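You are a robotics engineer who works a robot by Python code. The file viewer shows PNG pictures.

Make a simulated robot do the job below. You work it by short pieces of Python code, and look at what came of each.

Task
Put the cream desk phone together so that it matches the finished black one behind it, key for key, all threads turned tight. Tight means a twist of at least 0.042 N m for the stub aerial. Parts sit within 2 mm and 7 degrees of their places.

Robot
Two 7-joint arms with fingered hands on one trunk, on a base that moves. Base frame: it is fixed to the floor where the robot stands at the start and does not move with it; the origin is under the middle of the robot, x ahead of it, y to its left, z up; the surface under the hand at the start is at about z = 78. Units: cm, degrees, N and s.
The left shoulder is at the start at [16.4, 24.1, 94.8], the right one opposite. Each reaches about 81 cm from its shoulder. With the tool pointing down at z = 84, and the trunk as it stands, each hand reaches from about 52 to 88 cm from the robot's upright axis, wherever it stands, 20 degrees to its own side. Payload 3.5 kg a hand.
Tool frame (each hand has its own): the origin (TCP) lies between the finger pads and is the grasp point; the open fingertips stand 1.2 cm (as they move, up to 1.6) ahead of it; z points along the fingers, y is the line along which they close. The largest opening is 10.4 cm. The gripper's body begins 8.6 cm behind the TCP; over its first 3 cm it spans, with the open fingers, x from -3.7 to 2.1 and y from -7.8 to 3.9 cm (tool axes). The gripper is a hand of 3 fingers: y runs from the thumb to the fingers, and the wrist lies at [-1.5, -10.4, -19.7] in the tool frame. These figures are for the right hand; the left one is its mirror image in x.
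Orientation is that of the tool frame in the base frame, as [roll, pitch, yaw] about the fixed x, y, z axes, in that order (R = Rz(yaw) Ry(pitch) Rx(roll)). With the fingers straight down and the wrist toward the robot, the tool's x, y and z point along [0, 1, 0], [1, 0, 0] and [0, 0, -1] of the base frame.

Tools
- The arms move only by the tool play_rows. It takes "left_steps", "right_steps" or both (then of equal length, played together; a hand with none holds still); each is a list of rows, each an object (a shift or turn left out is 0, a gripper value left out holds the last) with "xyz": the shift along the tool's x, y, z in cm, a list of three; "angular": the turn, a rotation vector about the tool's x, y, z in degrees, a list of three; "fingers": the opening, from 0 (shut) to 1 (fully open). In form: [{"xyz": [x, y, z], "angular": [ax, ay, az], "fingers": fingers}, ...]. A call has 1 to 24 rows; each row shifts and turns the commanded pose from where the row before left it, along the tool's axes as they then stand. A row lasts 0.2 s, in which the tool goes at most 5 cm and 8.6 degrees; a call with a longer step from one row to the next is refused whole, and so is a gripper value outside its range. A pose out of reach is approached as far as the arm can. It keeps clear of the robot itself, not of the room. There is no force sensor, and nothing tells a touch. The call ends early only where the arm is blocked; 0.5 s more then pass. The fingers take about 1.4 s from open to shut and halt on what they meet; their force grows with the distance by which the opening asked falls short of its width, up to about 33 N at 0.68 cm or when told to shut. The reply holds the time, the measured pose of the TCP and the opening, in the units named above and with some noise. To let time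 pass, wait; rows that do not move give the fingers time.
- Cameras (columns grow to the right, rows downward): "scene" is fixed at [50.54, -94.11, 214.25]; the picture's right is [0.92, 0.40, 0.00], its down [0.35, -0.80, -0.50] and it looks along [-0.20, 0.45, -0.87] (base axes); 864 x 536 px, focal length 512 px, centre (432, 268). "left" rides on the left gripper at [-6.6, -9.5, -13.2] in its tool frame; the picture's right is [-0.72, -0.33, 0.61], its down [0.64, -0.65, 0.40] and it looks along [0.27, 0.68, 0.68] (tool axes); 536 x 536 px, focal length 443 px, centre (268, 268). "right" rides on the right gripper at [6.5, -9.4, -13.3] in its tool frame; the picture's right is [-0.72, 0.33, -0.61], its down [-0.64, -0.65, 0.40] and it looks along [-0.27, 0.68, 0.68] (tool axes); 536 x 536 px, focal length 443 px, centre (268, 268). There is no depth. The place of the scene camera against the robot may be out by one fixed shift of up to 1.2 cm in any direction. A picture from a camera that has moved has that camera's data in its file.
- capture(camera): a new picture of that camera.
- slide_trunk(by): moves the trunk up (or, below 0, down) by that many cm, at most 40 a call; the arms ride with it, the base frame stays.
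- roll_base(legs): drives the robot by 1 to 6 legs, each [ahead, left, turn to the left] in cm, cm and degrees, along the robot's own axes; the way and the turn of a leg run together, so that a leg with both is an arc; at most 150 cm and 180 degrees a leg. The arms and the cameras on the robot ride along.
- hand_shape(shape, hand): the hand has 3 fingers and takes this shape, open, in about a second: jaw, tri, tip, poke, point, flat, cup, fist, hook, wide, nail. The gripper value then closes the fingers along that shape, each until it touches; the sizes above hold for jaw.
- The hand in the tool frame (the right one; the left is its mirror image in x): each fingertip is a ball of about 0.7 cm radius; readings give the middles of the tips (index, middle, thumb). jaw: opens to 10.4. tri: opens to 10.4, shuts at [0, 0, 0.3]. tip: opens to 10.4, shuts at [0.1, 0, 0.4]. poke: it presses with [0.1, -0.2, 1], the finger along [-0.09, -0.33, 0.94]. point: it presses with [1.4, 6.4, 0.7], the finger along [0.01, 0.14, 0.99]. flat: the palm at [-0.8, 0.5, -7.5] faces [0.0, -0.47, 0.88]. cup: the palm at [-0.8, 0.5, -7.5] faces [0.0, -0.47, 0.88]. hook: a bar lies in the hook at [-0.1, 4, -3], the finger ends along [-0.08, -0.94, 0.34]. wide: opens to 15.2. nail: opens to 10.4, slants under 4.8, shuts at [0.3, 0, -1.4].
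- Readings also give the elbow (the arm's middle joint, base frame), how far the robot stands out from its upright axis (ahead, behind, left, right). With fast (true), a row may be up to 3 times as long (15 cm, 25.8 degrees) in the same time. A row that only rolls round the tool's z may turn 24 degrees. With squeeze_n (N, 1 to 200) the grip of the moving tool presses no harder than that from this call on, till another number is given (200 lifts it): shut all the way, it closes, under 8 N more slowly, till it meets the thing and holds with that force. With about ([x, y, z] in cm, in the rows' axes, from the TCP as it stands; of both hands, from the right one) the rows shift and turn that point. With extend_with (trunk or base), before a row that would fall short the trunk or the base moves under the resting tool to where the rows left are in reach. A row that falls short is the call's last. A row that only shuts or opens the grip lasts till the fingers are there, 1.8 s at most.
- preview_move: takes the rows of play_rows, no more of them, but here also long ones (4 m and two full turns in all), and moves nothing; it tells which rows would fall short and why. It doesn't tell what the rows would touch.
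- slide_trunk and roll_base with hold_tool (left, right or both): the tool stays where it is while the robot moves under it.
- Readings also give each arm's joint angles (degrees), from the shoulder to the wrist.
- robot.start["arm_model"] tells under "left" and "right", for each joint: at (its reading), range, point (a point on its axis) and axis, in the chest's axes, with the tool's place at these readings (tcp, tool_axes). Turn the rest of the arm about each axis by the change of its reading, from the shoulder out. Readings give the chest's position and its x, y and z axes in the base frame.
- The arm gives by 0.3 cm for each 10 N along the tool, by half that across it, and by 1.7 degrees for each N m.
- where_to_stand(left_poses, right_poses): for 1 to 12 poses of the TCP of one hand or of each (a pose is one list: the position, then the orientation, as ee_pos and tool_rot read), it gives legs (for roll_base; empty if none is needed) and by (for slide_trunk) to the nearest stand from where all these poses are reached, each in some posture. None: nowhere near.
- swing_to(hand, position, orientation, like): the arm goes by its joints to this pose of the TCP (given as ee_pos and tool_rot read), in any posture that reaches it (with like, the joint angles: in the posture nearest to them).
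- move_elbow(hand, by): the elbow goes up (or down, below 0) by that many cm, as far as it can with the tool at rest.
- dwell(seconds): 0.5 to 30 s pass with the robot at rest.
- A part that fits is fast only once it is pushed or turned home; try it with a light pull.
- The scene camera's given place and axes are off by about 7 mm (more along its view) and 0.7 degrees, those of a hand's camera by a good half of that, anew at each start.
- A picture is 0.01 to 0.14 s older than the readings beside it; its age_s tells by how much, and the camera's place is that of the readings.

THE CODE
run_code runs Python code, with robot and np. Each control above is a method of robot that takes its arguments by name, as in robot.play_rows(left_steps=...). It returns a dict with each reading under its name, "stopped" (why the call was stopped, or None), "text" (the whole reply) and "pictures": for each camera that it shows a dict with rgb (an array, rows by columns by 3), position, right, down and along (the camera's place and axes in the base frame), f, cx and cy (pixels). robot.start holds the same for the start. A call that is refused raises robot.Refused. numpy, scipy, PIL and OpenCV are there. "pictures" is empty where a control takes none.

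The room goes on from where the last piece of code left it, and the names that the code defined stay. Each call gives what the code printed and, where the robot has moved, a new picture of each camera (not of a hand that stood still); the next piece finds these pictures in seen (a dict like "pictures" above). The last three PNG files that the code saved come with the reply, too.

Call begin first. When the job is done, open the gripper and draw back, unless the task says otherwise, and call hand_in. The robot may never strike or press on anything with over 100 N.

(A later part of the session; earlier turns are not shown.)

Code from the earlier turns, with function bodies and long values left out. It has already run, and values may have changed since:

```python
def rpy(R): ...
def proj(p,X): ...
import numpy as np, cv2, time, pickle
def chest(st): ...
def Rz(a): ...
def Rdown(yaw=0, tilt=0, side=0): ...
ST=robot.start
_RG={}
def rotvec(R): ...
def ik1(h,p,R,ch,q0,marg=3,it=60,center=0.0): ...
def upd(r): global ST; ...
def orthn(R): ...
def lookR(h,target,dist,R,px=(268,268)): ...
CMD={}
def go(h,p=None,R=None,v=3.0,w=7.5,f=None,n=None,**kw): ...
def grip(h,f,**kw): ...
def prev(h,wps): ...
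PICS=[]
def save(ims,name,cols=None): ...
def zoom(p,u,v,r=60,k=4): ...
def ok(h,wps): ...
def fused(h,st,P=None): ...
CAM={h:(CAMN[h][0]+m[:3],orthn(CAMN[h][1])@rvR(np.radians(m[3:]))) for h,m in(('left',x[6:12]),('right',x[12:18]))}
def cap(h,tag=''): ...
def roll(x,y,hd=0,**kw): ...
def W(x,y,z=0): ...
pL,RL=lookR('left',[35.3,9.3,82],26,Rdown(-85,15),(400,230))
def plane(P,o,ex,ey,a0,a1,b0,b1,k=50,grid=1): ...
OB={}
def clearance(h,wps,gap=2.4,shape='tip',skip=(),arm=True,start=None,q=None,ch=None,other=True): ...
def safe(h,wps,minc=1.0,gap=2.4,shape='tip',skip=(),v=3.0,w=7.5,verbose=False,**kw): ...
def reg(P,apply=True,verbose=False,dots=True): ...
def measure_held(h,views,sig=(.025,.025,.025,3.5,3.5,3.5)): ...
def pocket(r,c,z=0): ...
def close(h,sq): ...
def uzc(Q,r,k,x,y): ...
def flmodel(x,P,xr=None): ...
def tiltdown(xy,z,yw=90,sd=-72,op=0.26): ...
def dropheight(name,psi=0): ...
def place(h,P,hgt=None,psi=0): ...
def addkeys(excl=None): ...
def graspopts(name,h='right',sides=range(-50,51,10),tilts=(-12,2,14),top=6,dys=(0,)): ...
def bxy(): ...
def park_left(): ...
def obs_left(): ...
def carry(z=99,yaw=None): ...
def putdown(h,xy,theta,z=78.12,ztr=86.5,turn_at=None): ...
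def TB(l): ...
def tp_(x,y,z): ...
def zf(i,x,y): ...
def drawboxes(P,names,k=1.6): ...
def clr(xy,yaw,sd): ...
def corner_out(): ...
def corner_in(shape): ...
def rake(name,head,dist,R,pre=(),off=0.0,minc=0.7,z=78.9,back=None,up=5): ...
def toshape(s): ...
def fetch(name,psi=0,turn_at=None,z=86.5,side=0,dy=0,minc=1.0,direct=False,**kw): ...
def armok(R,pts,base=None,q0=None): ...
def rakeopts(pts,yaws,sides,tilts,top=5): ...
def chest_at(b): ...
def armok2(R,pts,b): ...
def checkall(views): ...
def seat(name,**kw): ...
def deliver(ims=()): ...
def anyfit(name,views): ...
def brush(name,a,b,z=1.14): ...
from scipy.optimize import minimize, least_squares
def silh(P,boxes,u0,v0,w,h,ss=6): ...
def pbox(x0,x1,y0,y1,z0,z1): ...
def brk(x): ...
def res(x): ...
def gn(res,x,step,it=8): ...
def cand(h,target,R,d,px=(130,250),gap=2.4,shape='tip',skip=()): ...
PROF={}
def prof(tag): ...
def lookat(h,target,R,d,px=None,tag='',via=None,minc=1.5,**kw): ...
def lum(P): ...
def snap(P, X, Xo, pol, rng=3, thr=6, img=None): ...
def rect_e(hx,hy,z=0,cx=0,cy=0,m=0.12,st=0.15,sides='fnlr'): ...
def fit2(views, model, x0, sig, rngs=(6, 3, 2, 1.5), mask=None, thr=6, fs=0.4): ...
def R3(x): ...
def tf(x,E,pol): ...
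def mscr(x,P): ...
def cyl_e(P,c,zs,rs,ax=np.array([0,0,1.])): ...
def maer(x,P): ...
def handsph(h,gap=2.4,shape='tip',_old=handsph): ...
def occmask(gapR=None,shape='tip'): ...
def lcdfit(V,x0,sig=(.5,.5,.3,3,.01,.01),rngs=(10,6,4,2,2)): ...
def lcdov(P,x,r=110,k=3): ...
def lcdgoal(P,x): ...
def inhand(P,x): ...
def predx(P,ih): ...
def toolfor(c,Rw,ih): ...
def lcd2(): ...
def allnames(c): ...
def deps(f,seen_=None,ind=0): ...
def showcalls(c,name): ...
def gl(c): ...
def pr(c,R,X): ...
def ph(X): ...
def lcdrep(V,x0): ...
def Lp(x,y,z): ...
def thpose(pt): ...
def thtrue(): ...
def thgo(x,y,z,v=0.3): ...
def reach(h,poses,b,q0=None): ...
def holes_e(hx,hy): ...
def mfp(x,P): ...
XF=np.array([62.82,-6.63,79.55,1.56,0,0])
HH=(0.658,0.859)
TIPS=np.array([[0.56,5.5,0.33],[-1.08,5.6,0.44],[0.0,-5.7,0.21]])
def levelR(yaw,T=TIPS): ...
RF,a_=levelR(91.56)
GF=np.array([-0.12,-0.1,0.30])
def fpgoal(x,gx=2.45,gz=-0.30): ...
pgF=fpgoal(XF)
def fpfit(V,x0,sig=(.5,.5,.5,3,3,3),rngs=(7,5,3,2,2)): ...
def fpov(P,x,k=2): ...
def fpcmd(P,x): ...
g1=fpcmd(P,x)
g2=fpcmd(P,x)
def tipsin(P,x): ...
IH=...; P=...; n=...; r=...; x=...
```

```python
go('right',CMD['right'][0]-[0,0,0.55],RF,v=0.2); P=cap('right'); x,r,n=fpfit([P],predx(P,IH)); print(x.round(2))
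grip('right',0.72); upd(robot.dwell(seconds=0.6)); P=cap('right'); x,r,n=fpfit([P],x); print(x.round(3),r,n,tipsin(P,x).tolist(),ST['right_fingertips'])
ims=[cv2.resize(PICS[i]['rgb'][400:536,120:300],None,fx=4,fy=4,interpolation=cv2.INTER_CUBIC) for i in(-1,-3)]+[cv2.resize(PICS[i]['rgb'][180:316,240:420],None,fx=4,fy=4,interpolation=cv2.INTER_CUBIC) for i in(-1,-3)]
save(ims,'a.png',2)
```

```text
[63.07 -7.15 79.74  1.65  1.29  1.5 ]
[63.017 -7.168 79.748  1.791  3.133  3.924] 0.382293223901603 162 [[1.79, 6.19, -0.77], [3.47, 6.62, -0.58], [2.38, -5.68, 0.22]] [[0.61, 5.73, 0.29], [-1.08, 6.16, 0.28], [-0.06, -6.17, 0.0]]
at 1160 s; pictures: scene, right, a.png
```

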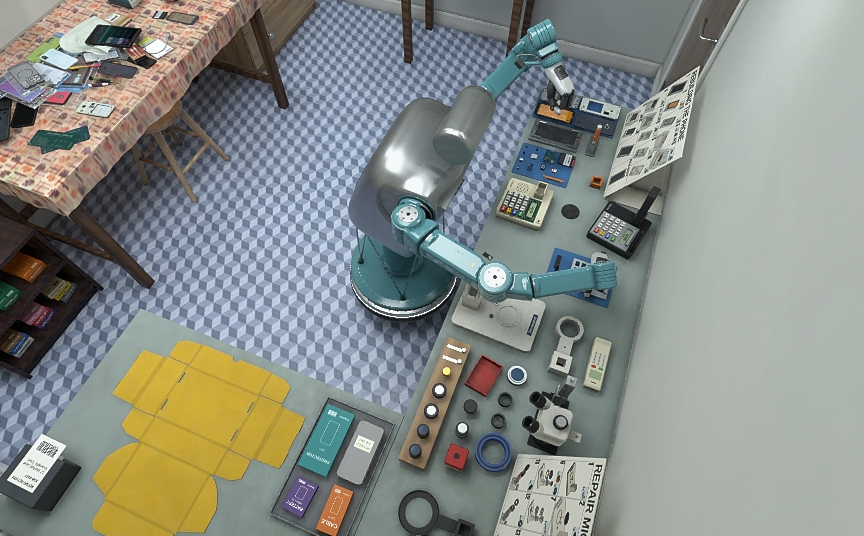

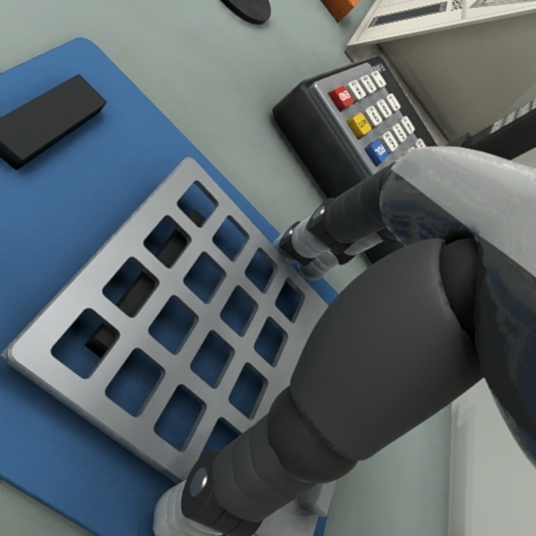

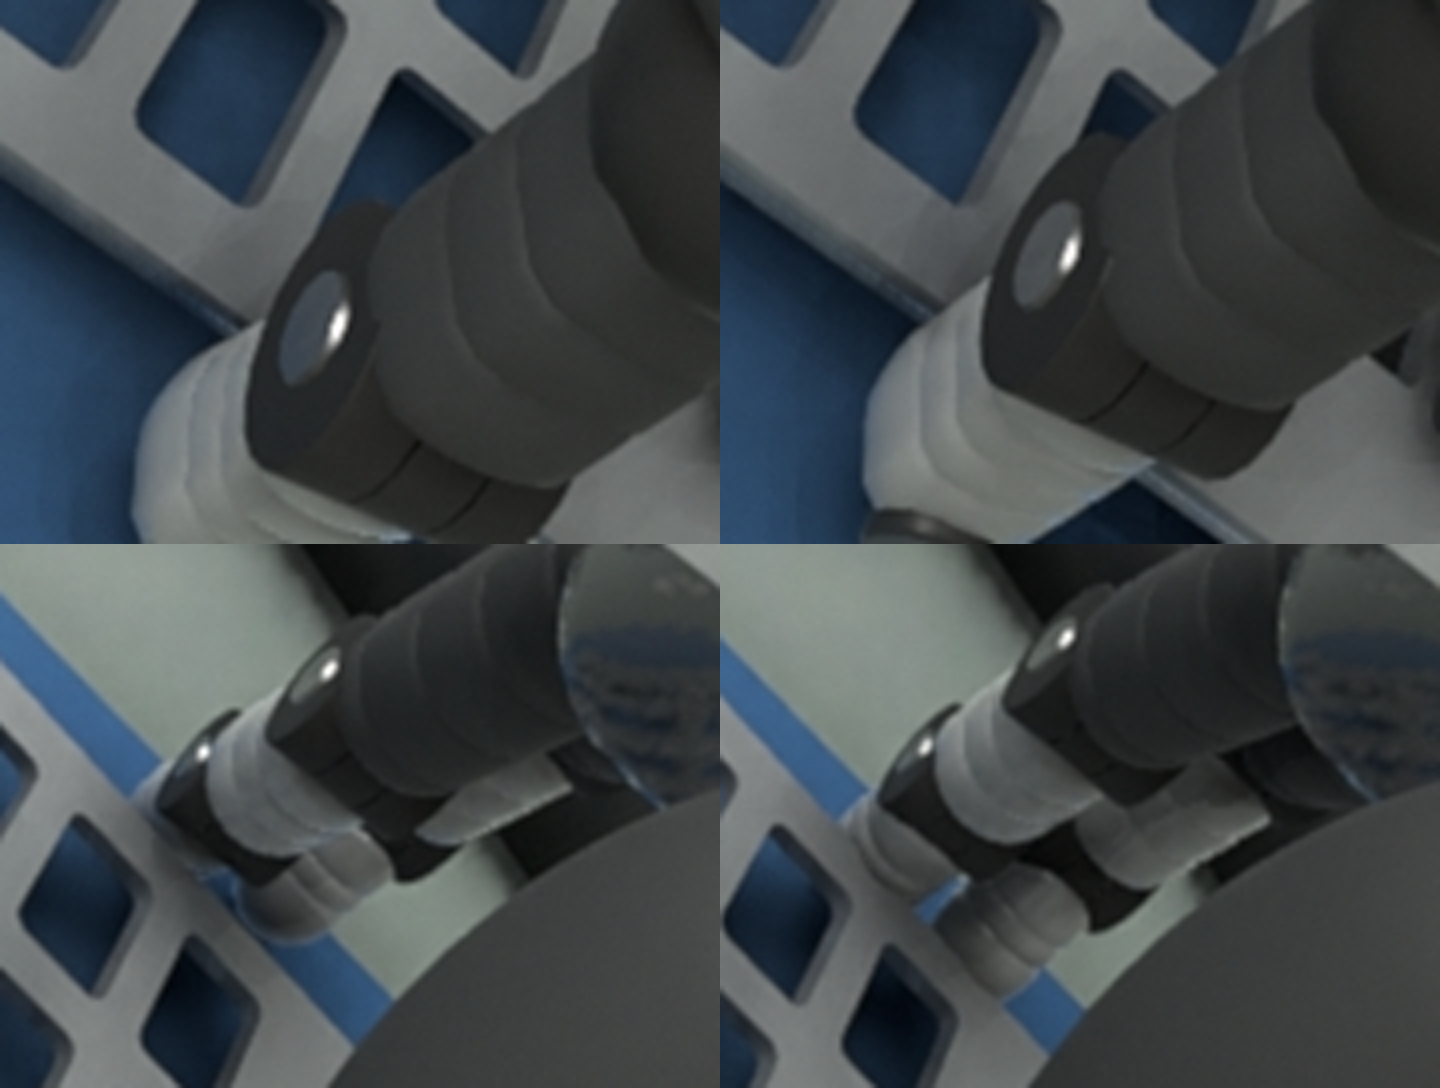

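```python
grip('right',0.80); upd(robot.dwell(seconds=1.0)); P=cap('right'); x,r,n=fpfit([P],x); print(x.round(3),r,n,tipsin(P,x).tolist(),ST['right_fingertips'])
B=cap('left'); u,v=proj(B,x[:3]); save([zoom(B,u,v,70,6)],'a.png')
```

```text
[63.02  -7.166 79.748  1.768  3.118  3.953] 0.40108291195546836 165 [[1.72, 7.09, -0.39], [3.47, 7.29, -0.23], [2.33, -6.35, 0.5]] [[0.62, 6.61, -0.15], [-1.13, 6.81, -0.11], [-0.05, -6.86, -0.25]]
at 1162 s; pictures: scene, right, a.png
```

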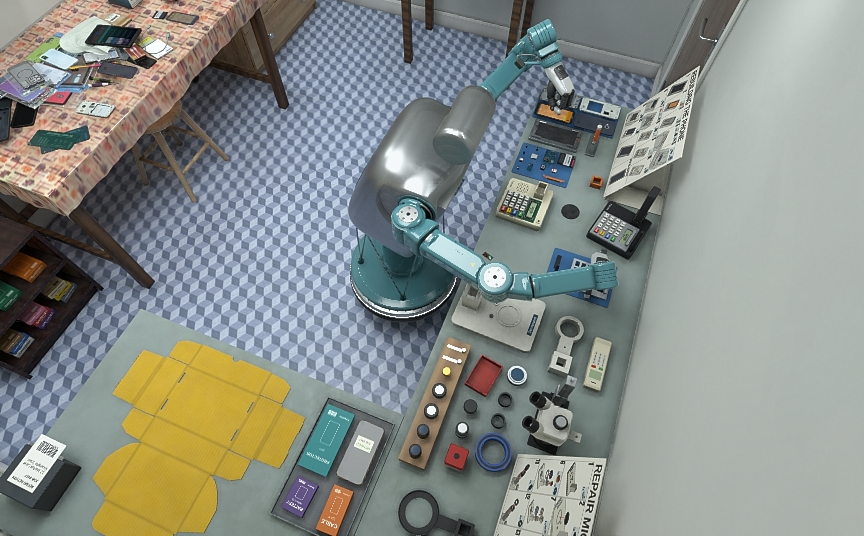

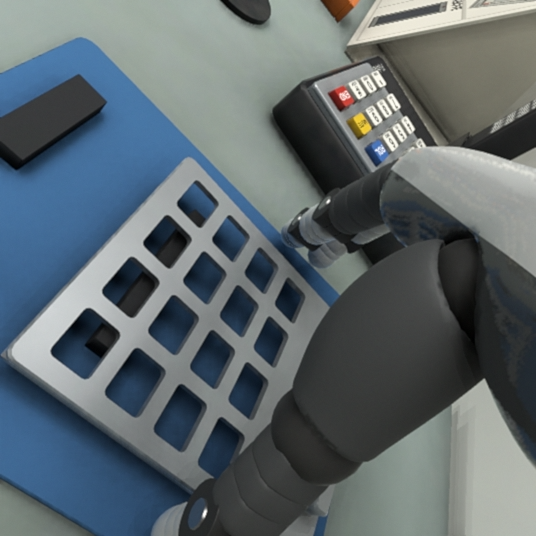

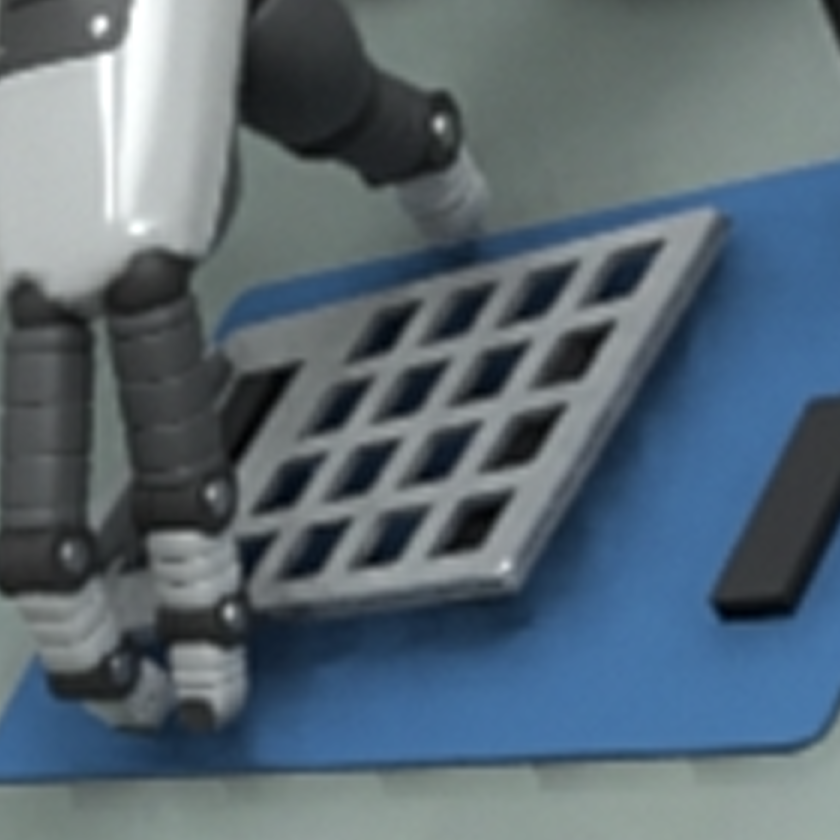

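```python
XT=x.copy()
safe('right',[(CMD['right'][0]+[0,0,5],RF),([60,0,95],Rdown(60,0,0)),([50,8,96],Rdown(0,0,0))],gap=12.3,shape='wide',skip=('plate','table'),verbose=True)
p,R=lookR('left',np.array([50,8,99.]),27,Rdown(-90,45,0),(400,200)); print(p,p+R@CAM['left'][0],reach('left',[(p,R)],ST['robot x, y, heading'][:2]))
p,R=lookR('left',np.array([50,8,99.]),27,Rdown(-90,30,0),(390,160)); print(p,p+R@CAM['left'][0],reach('left',[(p,R)],ST['robot x, y, heading'][:2]))
print(CMD['left'], clearance('left',[(p,R)]))
```

```text
clear [(2.57, 'mblock', 60), (5.05, 'aerial2', 0), (5.08, 'black', 32), (7.15, 'marm', 0)]
[57.544 18.9   98.421] [ 51.276  35.294 101.554] [0.0]
[58.582 19.242 99.225] [ 52.315  34.267 106.494] [0.0]
(array([ 38.98,  30.24, 104.04]), array([[ 0.5  ,  0.852,  0.153],
       [ 0.866, -0.493, -0.082],
       [ 0.005,  0.174, -0.985]])) [(4.95, 'driver', 45), (7.9, 'otherarm', 11), (8.41, 'posterL3', 2), (8.78, 'posterL5', 34)]
at 1165 s; pictures: scene, right
```

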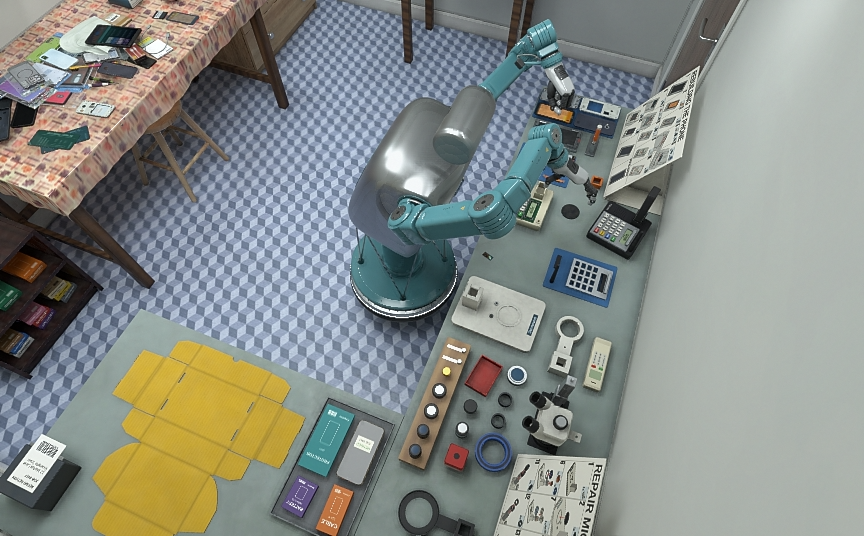

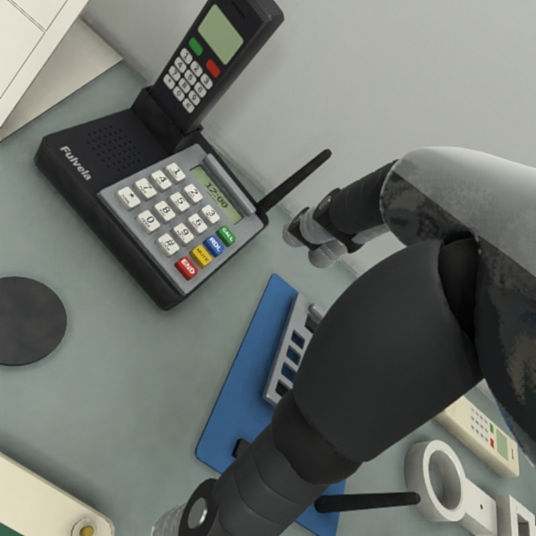

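```python
p,R=lookR('left',np.array([50,8,98.]),29,Rdown(-90,30,0),(400,190))
safe('left',[([50,26,104],Rdown(-70,20,0)),(p,R)],verbose=True)
def prof(tag):
    upd(robot.dwell(seconds=0.8)); P=cap('left',tag); p,R=fused('right',ST); PROF[tag]=(P,p,R,ST['right_fingertips'],ST['right_finger_gap'])
    print(tag,ST['right_finger_gap'],ST['right_fingertips'])
    return plane(P,p,R[:,1],R[:,2],-9,9,-7,2,k=42,grid=1)
ims=[]
for f in(0.90,0.80,0.72,0.645):
    grip('right',f); ims.append(prof('wide%.2f'%f))
upd(robot.hand_shape(shape='tri',hand='right')); grip('right',0.94); ims.append(prof('tri94'))
upd(robot.hand_shape(shape='tip',hand='right')); grip('right',0.94); ims.append(prof('tip94'))
save(ims,'a.png',2)
```

```text
clear [(5.86, 'driver', 45), (9.16, 'otherarm', 11), (9.19, 'posterL3', 2), (9.69, 'posterL2', 0)]
wide0.90 13.66 [[0.62, 7.5, -0.79], [-1.1, 7.65, -0.73], [0.0, -7.56, -0.8]]
wide0.80 11.98 [[0.49, 6.66, -0.21], [-1.1, 6.81, -0.06], [-0.02, -6.88, -0.24]]
wide0.72 10.87 [[0.58, 6.12, 0.08], [-1.03, 6.26, 0.31], [0.07, -6.12, 0.0]]
wide0.65 9.53 [[0.62, 5.37, 0.41], [-1.12, 5.56, 0.4], [0.03, -5.69, 0.16]]
tri94 9.59 [[0.86, 5.54, 0.39], [-0.91, 5.57, 0.53], [-0.03, -5.77, 0.17]]
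tip94 9.46 [[-0.05, 5.62, 0.22], [-0.95, -0.44, -4.73], [0.11, -5.74, 0.29]]
at 1180 s; pictures: scene, right, left, a.png
```

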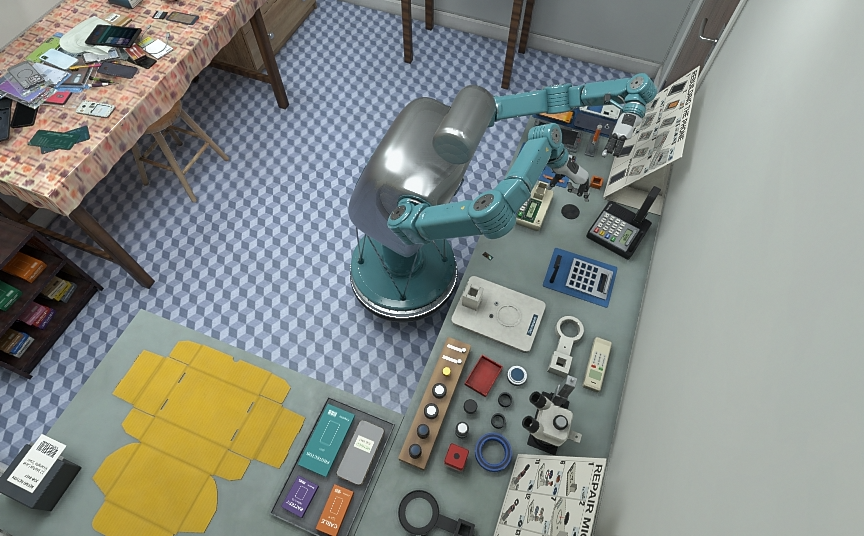

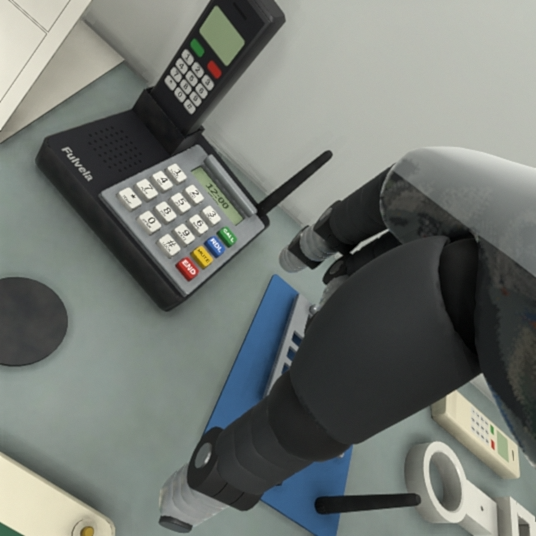

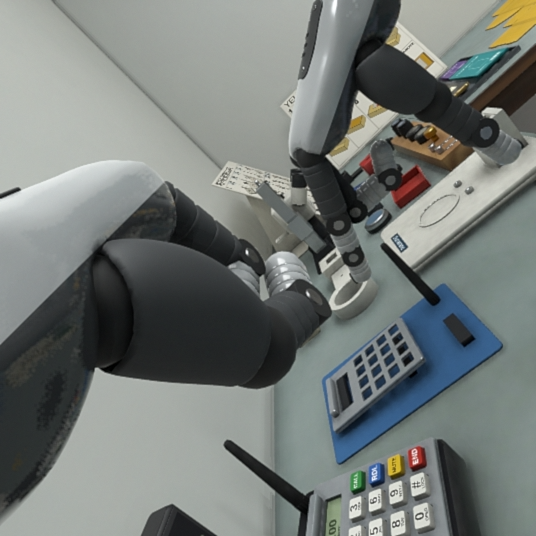

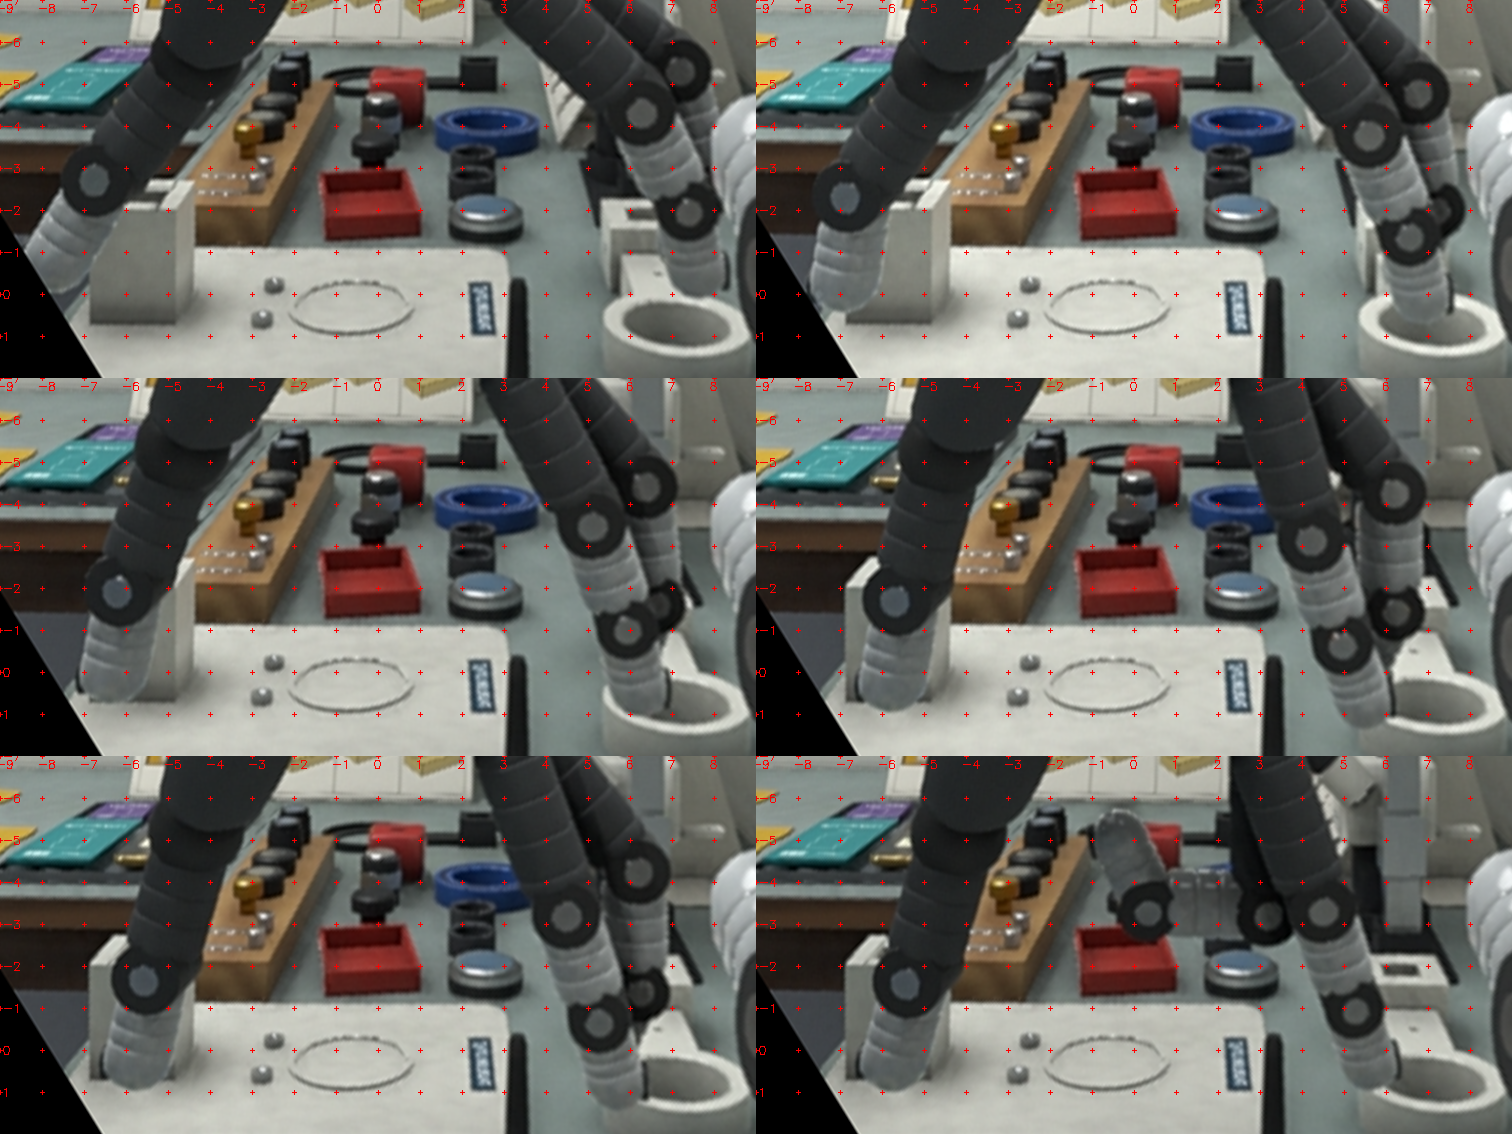

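```python
upd(robot.hand_shape(shape='wide',hand='right')); grip('right',0.88)
safe('left',[([50,26,104],Rdown(-70,20,0))])
TB=np.array([[0.53,6.70,-0.19],[-1.11,6.82,-0.06],[-0.03,-6.83,-0.27]])
def gripB(x,df=-0.30,dt=-0.45,y0=-0.1):
    Rx_=R3(x)
    def rs(a):
        T=TB@Rdown(*a[:3]).T+a[3:]
        return [T[0,2]-df,T[1,2]-df,T[2,2]-dt,0.3*(T[0,0]-T[1,0]+0.08),0.5*(T[0,1]+T[1,1])-y0,0.5*(T[0,0]+T[1,0])-0.7+T[2,0]+0.8-(8.03-4.33), 0.05*a[0]]
    a=least_squares(rs,[0,0,0,1.85,0,0]).x
    return x[:3]+Rx_@a[3:],orthn(Rx_@Rdown(*a[:3])),a
pB,RB,a_=gripB(XT); print(pB,a_.round(2))
OB['plate']=(XT[:3]+R3(XT)@[1.85,0,-0.26],np.array([6.18,5,0.26]),R3(XT))
print(clearance('right',[(pB,RB)],start=(pB+[0,0,6],RB),gap=13.3,shape='wide',skip=('plate',)))
safe('right',[([60,-3,94],RB),(pB+[0,0,6],RB),(pB+[0,0,2.5],RB)],gap=13.3,shape='wide',verbose=True,minc=0.8)
upd(robot.dwell(seconds=0.5)); P=cap('right'); x,r,n=fpfit([P],XT); print(x.round(3),r,n,P['tool'][0]-CMD['right'][0],tipsin(P,x).tolist())
save([fpov(P,x)],'a.png')
```

```text
[64.818 -6.886 79.08 ] [-0.04  1.16 -4.45  1.84  0.18 -0.58]
[(-0.28, 'table', 30), (1.44, 'lcdblk', 0), (3.85, 'aerial', 0), (3.88, 'aerial2', 52)]
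clear [(1.24, 'plate', 0), (2.22, 'table', 30), (2.55, 'lcdblk', 0), (3.85, 'aerial', 0)]
[62.919 -7.083 79.786  1.772  3.103  4.157] 0.3954345245339293 118 [ 0.056 -0.036 -0.052] [[9.3, 0.82, 2.46], [9.24, -0.88, 2.6], [-5.63, 0.33, 2.39]]
at 1187 s; pictures: scene, right, left, a.png
```

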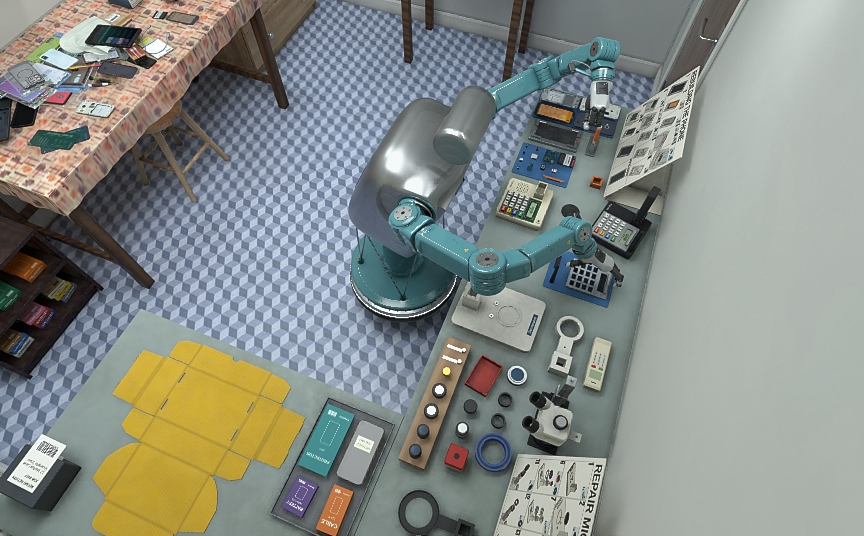

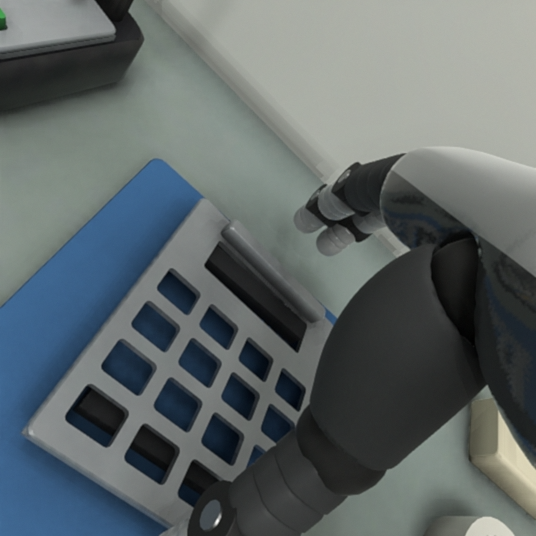

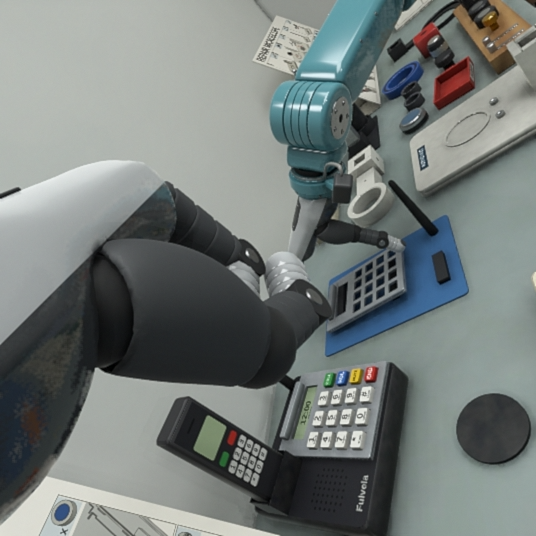

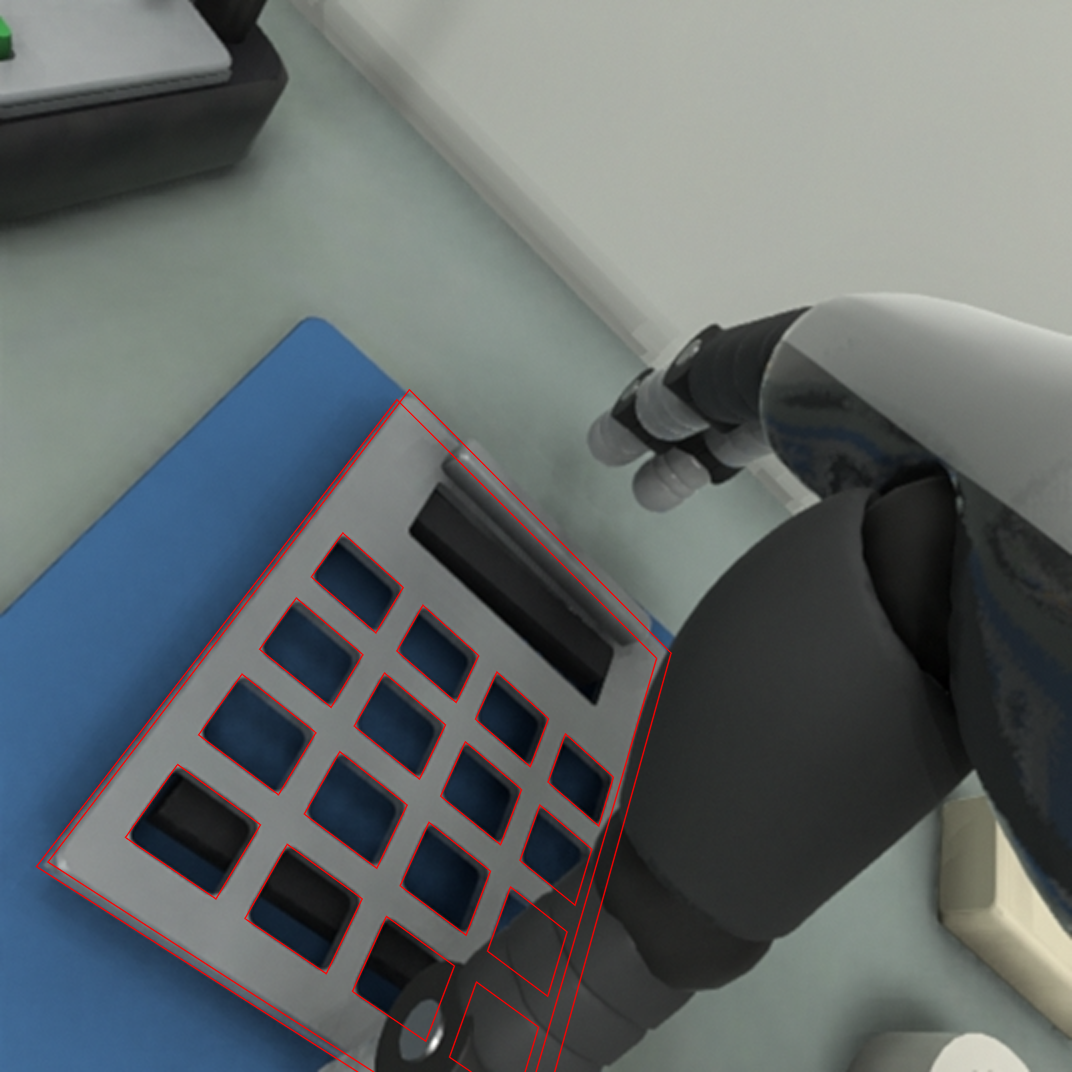

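```python
def cmdB(P,x,**k):
    p,R,_=gripB(x,**k); tp,tR=P['tool']; return CMD['right'][0]+(p-tp),orthn(R@tR.T@CMD['right'][1]) if False else R
p1,RB=cmdB(P,x); go('right',p1+[0,0,0.9],RB,v=0.8); upd(robot.dwell(seconds=0.5)); P=cap('right'); x,r,n=fpfit([P],x); print(x.round(3),tipsin(P,x).tolist())
p2,RB=cmdB(P,x); print(p1,p2); go('right',p2,RB,v=0.3); upd(robot.dwell(seconds=0.5)); P=cap('right'); x,r,n=fpfit([P],x); print(x.round(3),tipsin(P,x).tolist(),(cmdB(P,x)[0]-CMD['right'][0]).round(2))
close('right',4); P=cap('right'); x,r,n=fpfit([P],x); IH=inhand(P,x); print(x.round(3),r,n,tipsin(P,x).tolist(), ST['right_fingertips'])
IH0=IH
def ihrep():
    global IH,x,P
    P=cap('right'); x,r,n=fpfit([P],predx(P,IH)); IH=inhand(P,x)
    print(round(ST['t'],1),x.round(2),'n',n,'dih',(IH[0]-IH0[0]).round(3),np.degrees(rotvec(IH[1]@IH0[1].T)).round(2),tipsin(P,x)[:,2].tolist())
go('right',CMD['right'][0]+[0,0,1.1],RB,v=0.3); ihrep()
upd(robot.dwell(seconds=2)); ihrep()
save([fpov(P,x)],'a.png')
```

```text
[62.923 -7.047 79.72   1.77   3.197  4.106] [[9.17, 0.78, 0.99], [9.11, -0.91, 1.13], [-5.76, 0.29, 0.87]]
[64.66  -6.765 79.171] [64.71  -6.711 79.145]
[62.954 -7.04  79.849  1.762  3.318  3.758] [[9.3, 0.79, 0.04], [9.24, -0.9, 0.17], [-5.63, 0.28, -0.11]] [-0.02 -0.02  0.04]
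  close [(1.2, 12.26, 13.81), (1.7, 12.24, 13.55)]
[62.831 -7.028 79.812  1.662  3.032  3.987] 0.4895519956039268 93 [[8.69, 0.83, -0.04], [8.81, -0.96, -0.15], [-4.86, 0.19, -0.35]] [[0.62, 6.73, -0.32], [-1.15, 6.85, -0.07], [-0.04, -6.82, -0.29]]
1192.5 [62.86 -7.02 80.61  1.28  4.08  4.53] n 92 dih [ 0.039 -0.002  0.023] [0.52 0.6  0.32] [0.05, -0.09, -0.27]
1194.5 [62.73 -7.07 80.53  1.57  3.67  4.28] n 92 dih [-0.005 -0.139  0.103] [0.11 0.34 0.02] [-0.17, -0.25, -0.15]
at 1195 s; pictures: scene, right, a.png
```

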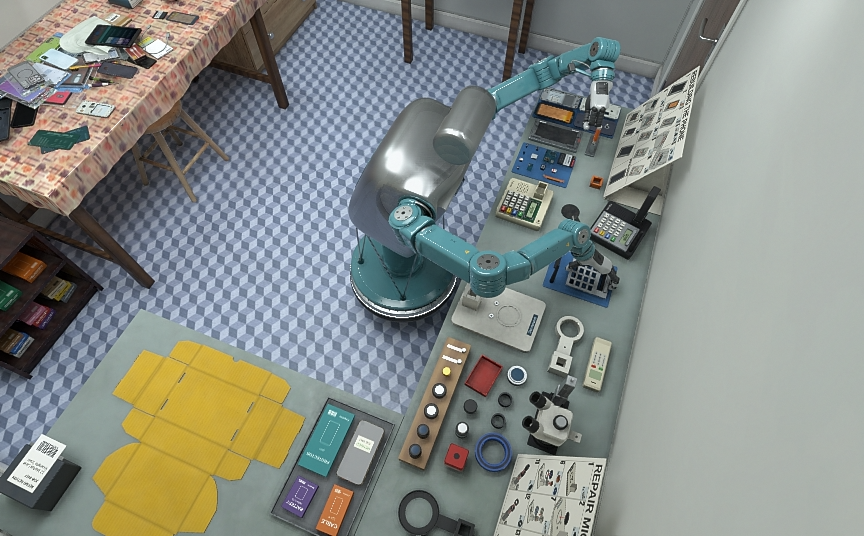

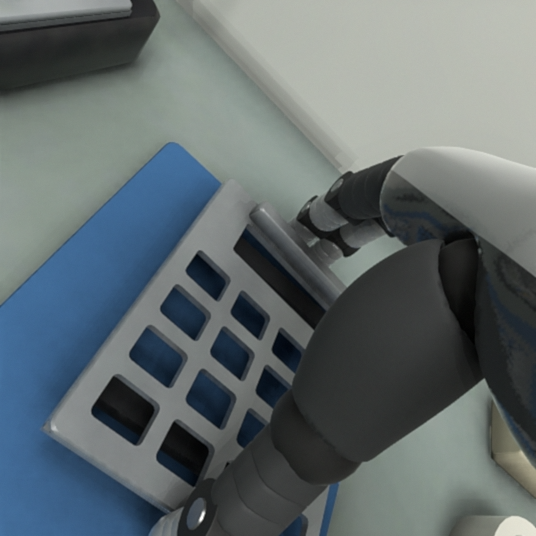

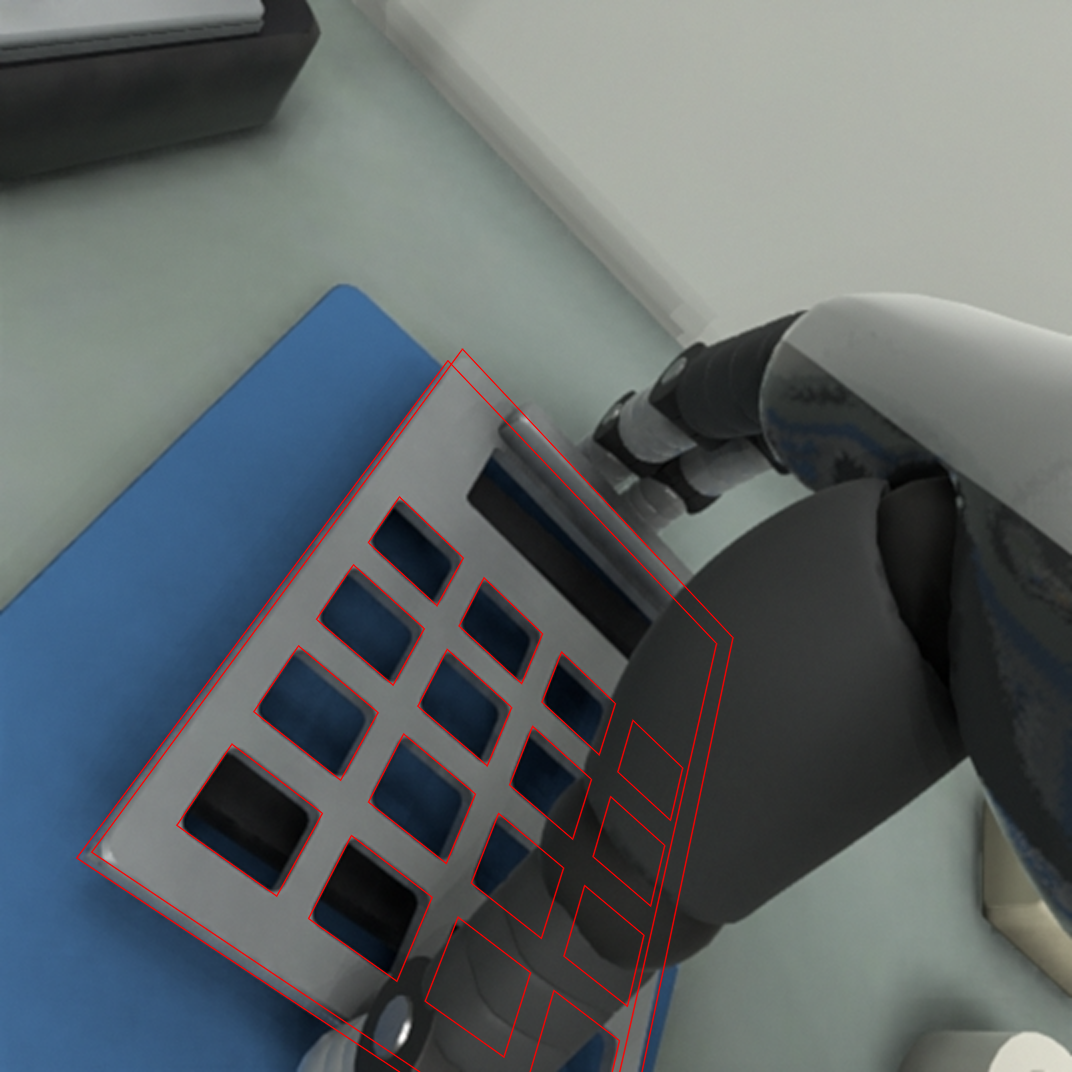

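```python
def moveplate(c,Rw,v=0.6,w=3.0):
    p,R=toolfor(np.array(c),Rw,IH); tp,tR=P['tool']; cp,cR=CMD['right']
    go('right',p+(cp-tp),orthn(R@tR.T@cR),v=v,w=w)
Xo=np.array([62.80,-6.60,79.66]); Ro=Rz(1.56)
moveplate(Xo+[0,0,0.6],Ro); ihrep()
moveplate(Xo+[0,0,0.0],Ro,v=0.3); ihrep()
grip('right',0.88); upd(robot.dwell(seconds=0.5)); P=cap('right'); x,r,n=fpfit([P],x); print(x.round(3),r,n,tipsin(P,x).tolist())
save([fpov(P,x)],'a.png')
```

```text
1195.2 [62.79 -6.68 80.31  1.97  0.13  0.36] n 93 dih [-0.003 -0.141  0.105] [0.13 0.28 0.06] [-0.16, -0.25, -0.15]
1196.1 [62.82 -6.63 79.74  1.45 -0.08 -0.16] n 93 dih [-0.004 -0.14   0.109] [0.1  0.29 0.06] [-0.16, -0.25, -0.15]
[62.815 -6.633 79.673  1.586  0.087 -0.016] 0.42903813768441695 95 [[9.37, 0.83, 0.62], [9.53, -0.84, 0.52], [-5.44, 0.31, 0.19]]
at 1198 s; pictures: scene, right, a.png
```

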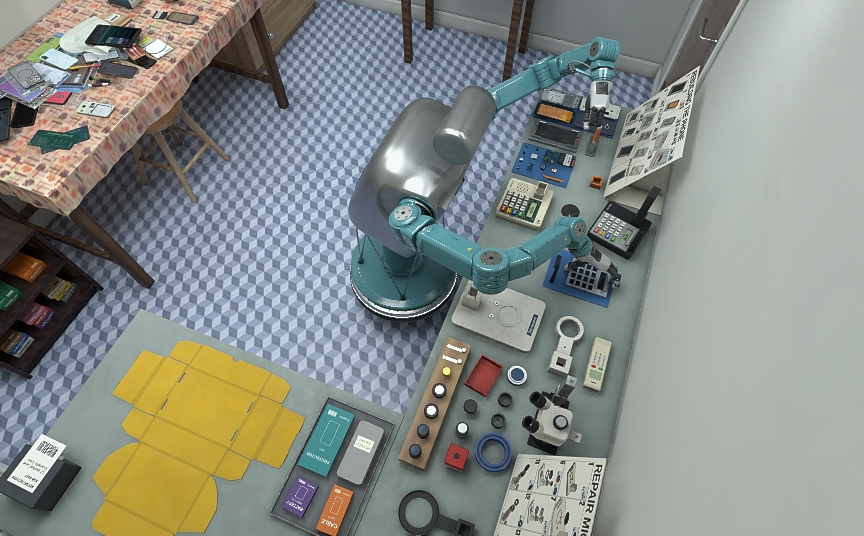

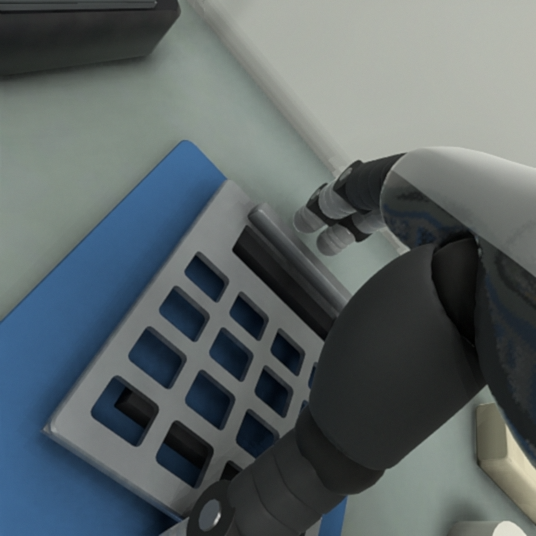

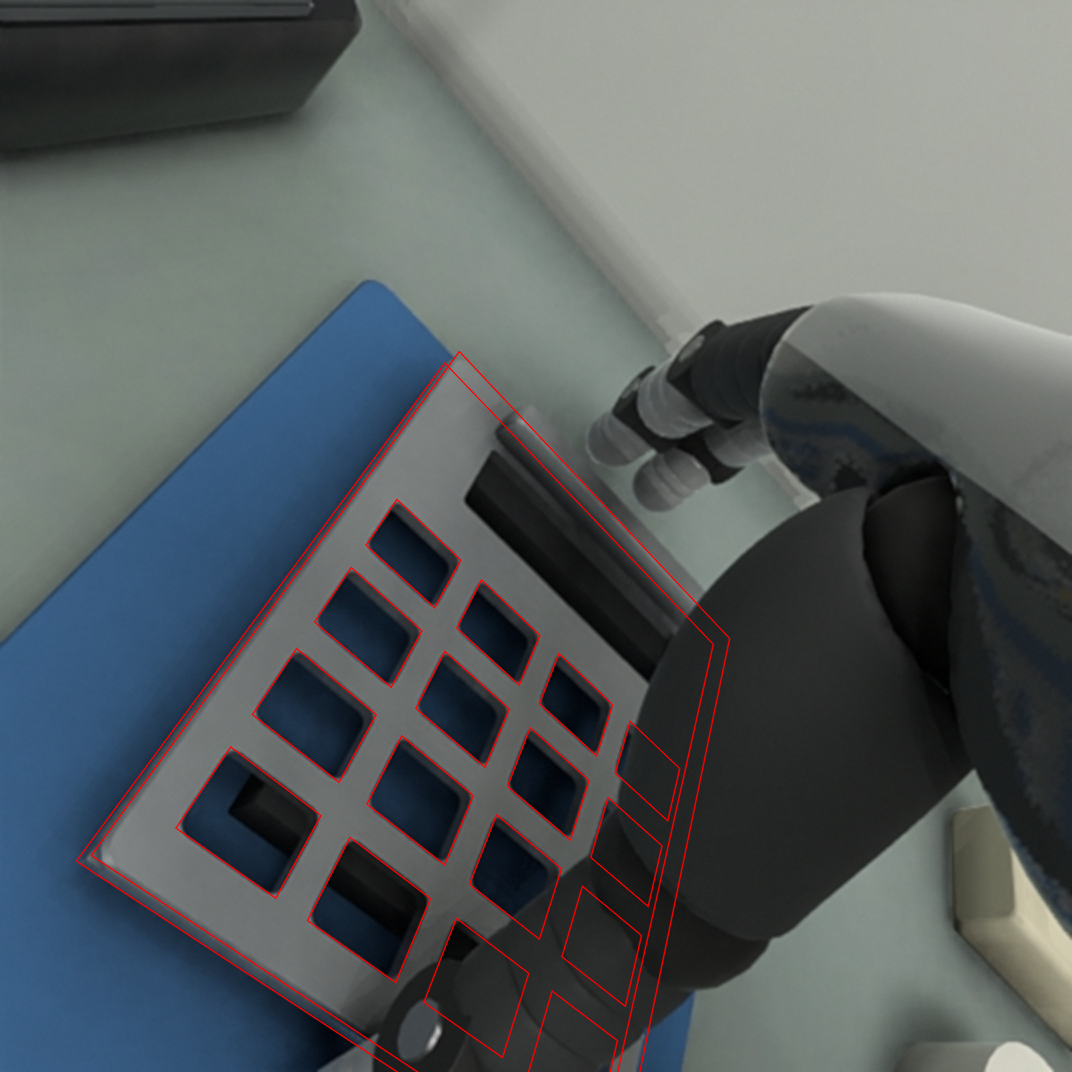

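```python
XF2=x.copy()
XS_=np.r_[W(-0.058,-0.064,0.52),-0.363,0,0]
pS,RS,_=gripB(XS_+[0,0,0.55,0,0,0],df=-0.42,dt=-0.5); pG,RG,_=gripB(XF2,df=-0.42,dt=-0.5)
wps=[(pG+[0,0,2],RG),(pG+[-2,4,5.5],RG),(pS+[10,-5,3],RS),(pS+[0,-0.6,2.5],RS),(pS,RS)]
print(ok('right',wps)); print(prev('right',wps)[-600:] if isinstance(prev('right',wps),str) else prev('right',wps))
print(clearance('right',wps,gap=12.3,shape='wide',skip=('plate','table')))
b0=ST['robot x, y, heading'][:2]; ch0=chest(ST)
q=np.array(ST['right_joint angles'])
for p,R in wps: e,q=ik1('right',p,R,ch0,q,marg=3,it=150); print(np.round(e,1),np.round(q))
print(_RG)
print(pL,rpy(RL))
```

```text
(True, 'every row is in reach\nright fingertips at the last pose, as now bent (base frame): [[44.5, 10.0, 82.1], [44.6, 8.3, 82.1], [29.7, 9.5, 82.0]]')
every row is in reach
right fingertips at the last pose, as now bent (base frame): [[44.5, 10.0, 82.1], [44.6, 8.3, 82.1], [29.7, 9.5, 82.0]]
[(-0.64, 'phone', 0), (0.35, 'keys', 2), (1.97, 'lcdblk', 0), (3.36, 'cradle', 22)]
0.0 [ 133.   25. -106.   90.   70.  -70.   68.]
0.0 [ 136.   20. -103.   90.   74.  -75.   71.]
0.0 [143.  11. -98. 114.  79. -89. 102.]
0.0 [146.  -2. -91. 121.  86. -95. 120.]
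0.0 [144.  -4. -95. 121.  83. -94. 123.]
{'left': array([[ -66.,  170.],
       [ -23.,  147.],
       [-147.,  147.],
       [   2.,  144.],
       [-164.,  164.],
       [-115.,  115.],
       [-172.,  172.]]), 'right': array([[ -66.,  170.],
       [ -23.,  147.],
       [-147.,  147.],
       [   2.,  144.],
       [-164.,  164.],
       [-115.,  115.],
       [-172.,  172.]])}
[41.002 18.004 87.433] [165.   0.   5.]
at 1198 s; pictures: scene
```

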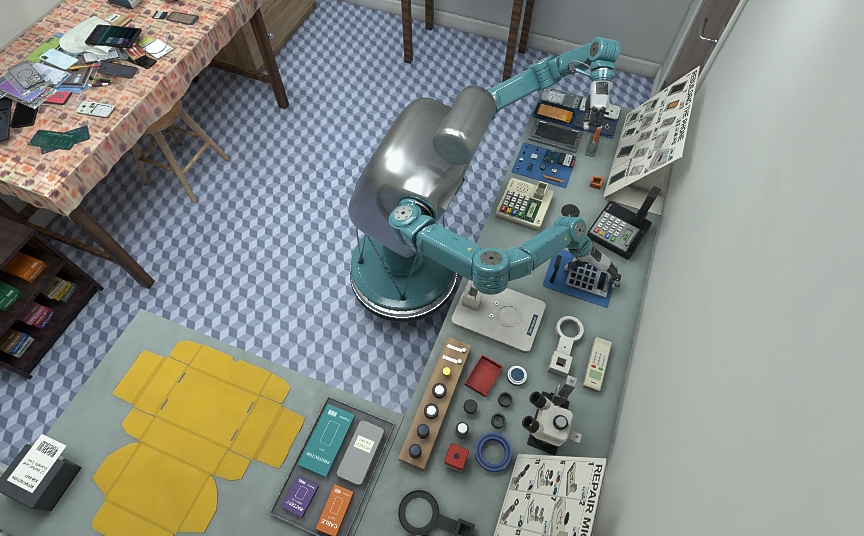

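```python
safe('left',[([43,26,96],RL),(pL+[1,5,1.5],RL)],verbose=True); upd(robot.dwell(seconds=0.5)); BL0=cap('left'); print(reg(BL0,dots=False))
print(clearance('right',wps,gap=12.3,shape='wide',skip=('plate','table','phone')))
P=cap('right'); x,r,n=fpfit([P],XF2)
p1,RB=cmdB(P,x,df=-0.42,dt=-0.5); go('right',p1+[0.0,0,0],RB,v=0.3); upd(robot.dwell(seconds=0.5)); P=cap('right'); x,r,n=fpfit([P],x); d=(cmdB(P,x,df=-0.42,dt=-0.5)[0]-CMD['right'][0]); print(x.round(3),tipsin(P,x).tolist(),d.round(2))
if np.abs(d).max()>0.06:
    go('right',CMD['right'][0]+d,RB,v=0.3); upd(robot.dwell(seconds=0.5)); P=cap('right'); x,r,n=fpfit([P],x); print(x.round(3),tipsin(P,x).tolist())
close('right',4); P=cap('right'); x,r,n=fpfit([P],x); IH=inhand(P,x); IH0=IH; print(x.round(3),r,n,tipsin(P,x).tolist(), ST['right_fingertips'])
go('right',CMD['right'][0]+[0,0,0.9],RB,v=0.3); ihrep()
for k in range(3): upd(robot.dwell(seconds=2)); ihrep()
```

```text
clear [(4.85, 'cradle', 10), (7.33, 'phone', 10), (9.32, 'table', 42), (9.65, 'keys', 10)]
(45, 0, 33, [0.05, -0.12, -0.05], 0.25)
[(0.35, 'keys', 2), (1.97, 'lcdblk', 0), (3.36, 'cradle', 22), (4.44, 'aerial', 0)]
[62.706 -6.617 79.698  1.604  0.194 -0.137] [[9.12, 0.76, 0.17], [9.28, -0.92, 0.07], [-5.7, 0.23, -0.11]] [-0.01  0.04 -0.01]
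  close [(1.4, 12.16, 13.54), (1.9, 12.17, 13.54)]
[62.541 -6.553 79.685  1.157  0.343 -0.157] 0.4516266794317679 94 [[8.73, 0.76, -0.28], [8.73, -0.98, -0.44], [-4.81, 0.11, -0.33]] [[0.59, 6.7, -0.22], [-1.14, 6.69, 0.08], [-0.03, -6.84, -0.46]]
1204.2 [62.69 -6.49 80.5   1.21  1.1   0.09] n 94 dih [-0.006  0.124 -0.029] [ 0.6   0.21 -0.06] [-0.13, -0.29, -0.59]
1206.2 [62.54 -6.53 80.41  1.33  0.81 -1.83] n 93 dih [-0.023  0.009  0.062] [ 0.31 -1.6  -0.22] [-0.2, -0.35, -0.39]
1208.2 [62.54 -6.48 80.41  1.    0.8  -1.76] n 94 dih [0.025 0.01  0.061] [ 0.33 -1.54  0.12] [-0.2, -0.35, -0.47]
1210.2 [62.54 -6.51 80.41  1.21  0.81 -1.84] n 94 dih [-0.007  0.009  0.063] [ 0.32 -1.63 -0.1 ] [-0.2, -0.35, -0.41]
at 1210 s; pictures: scene, right, left
```

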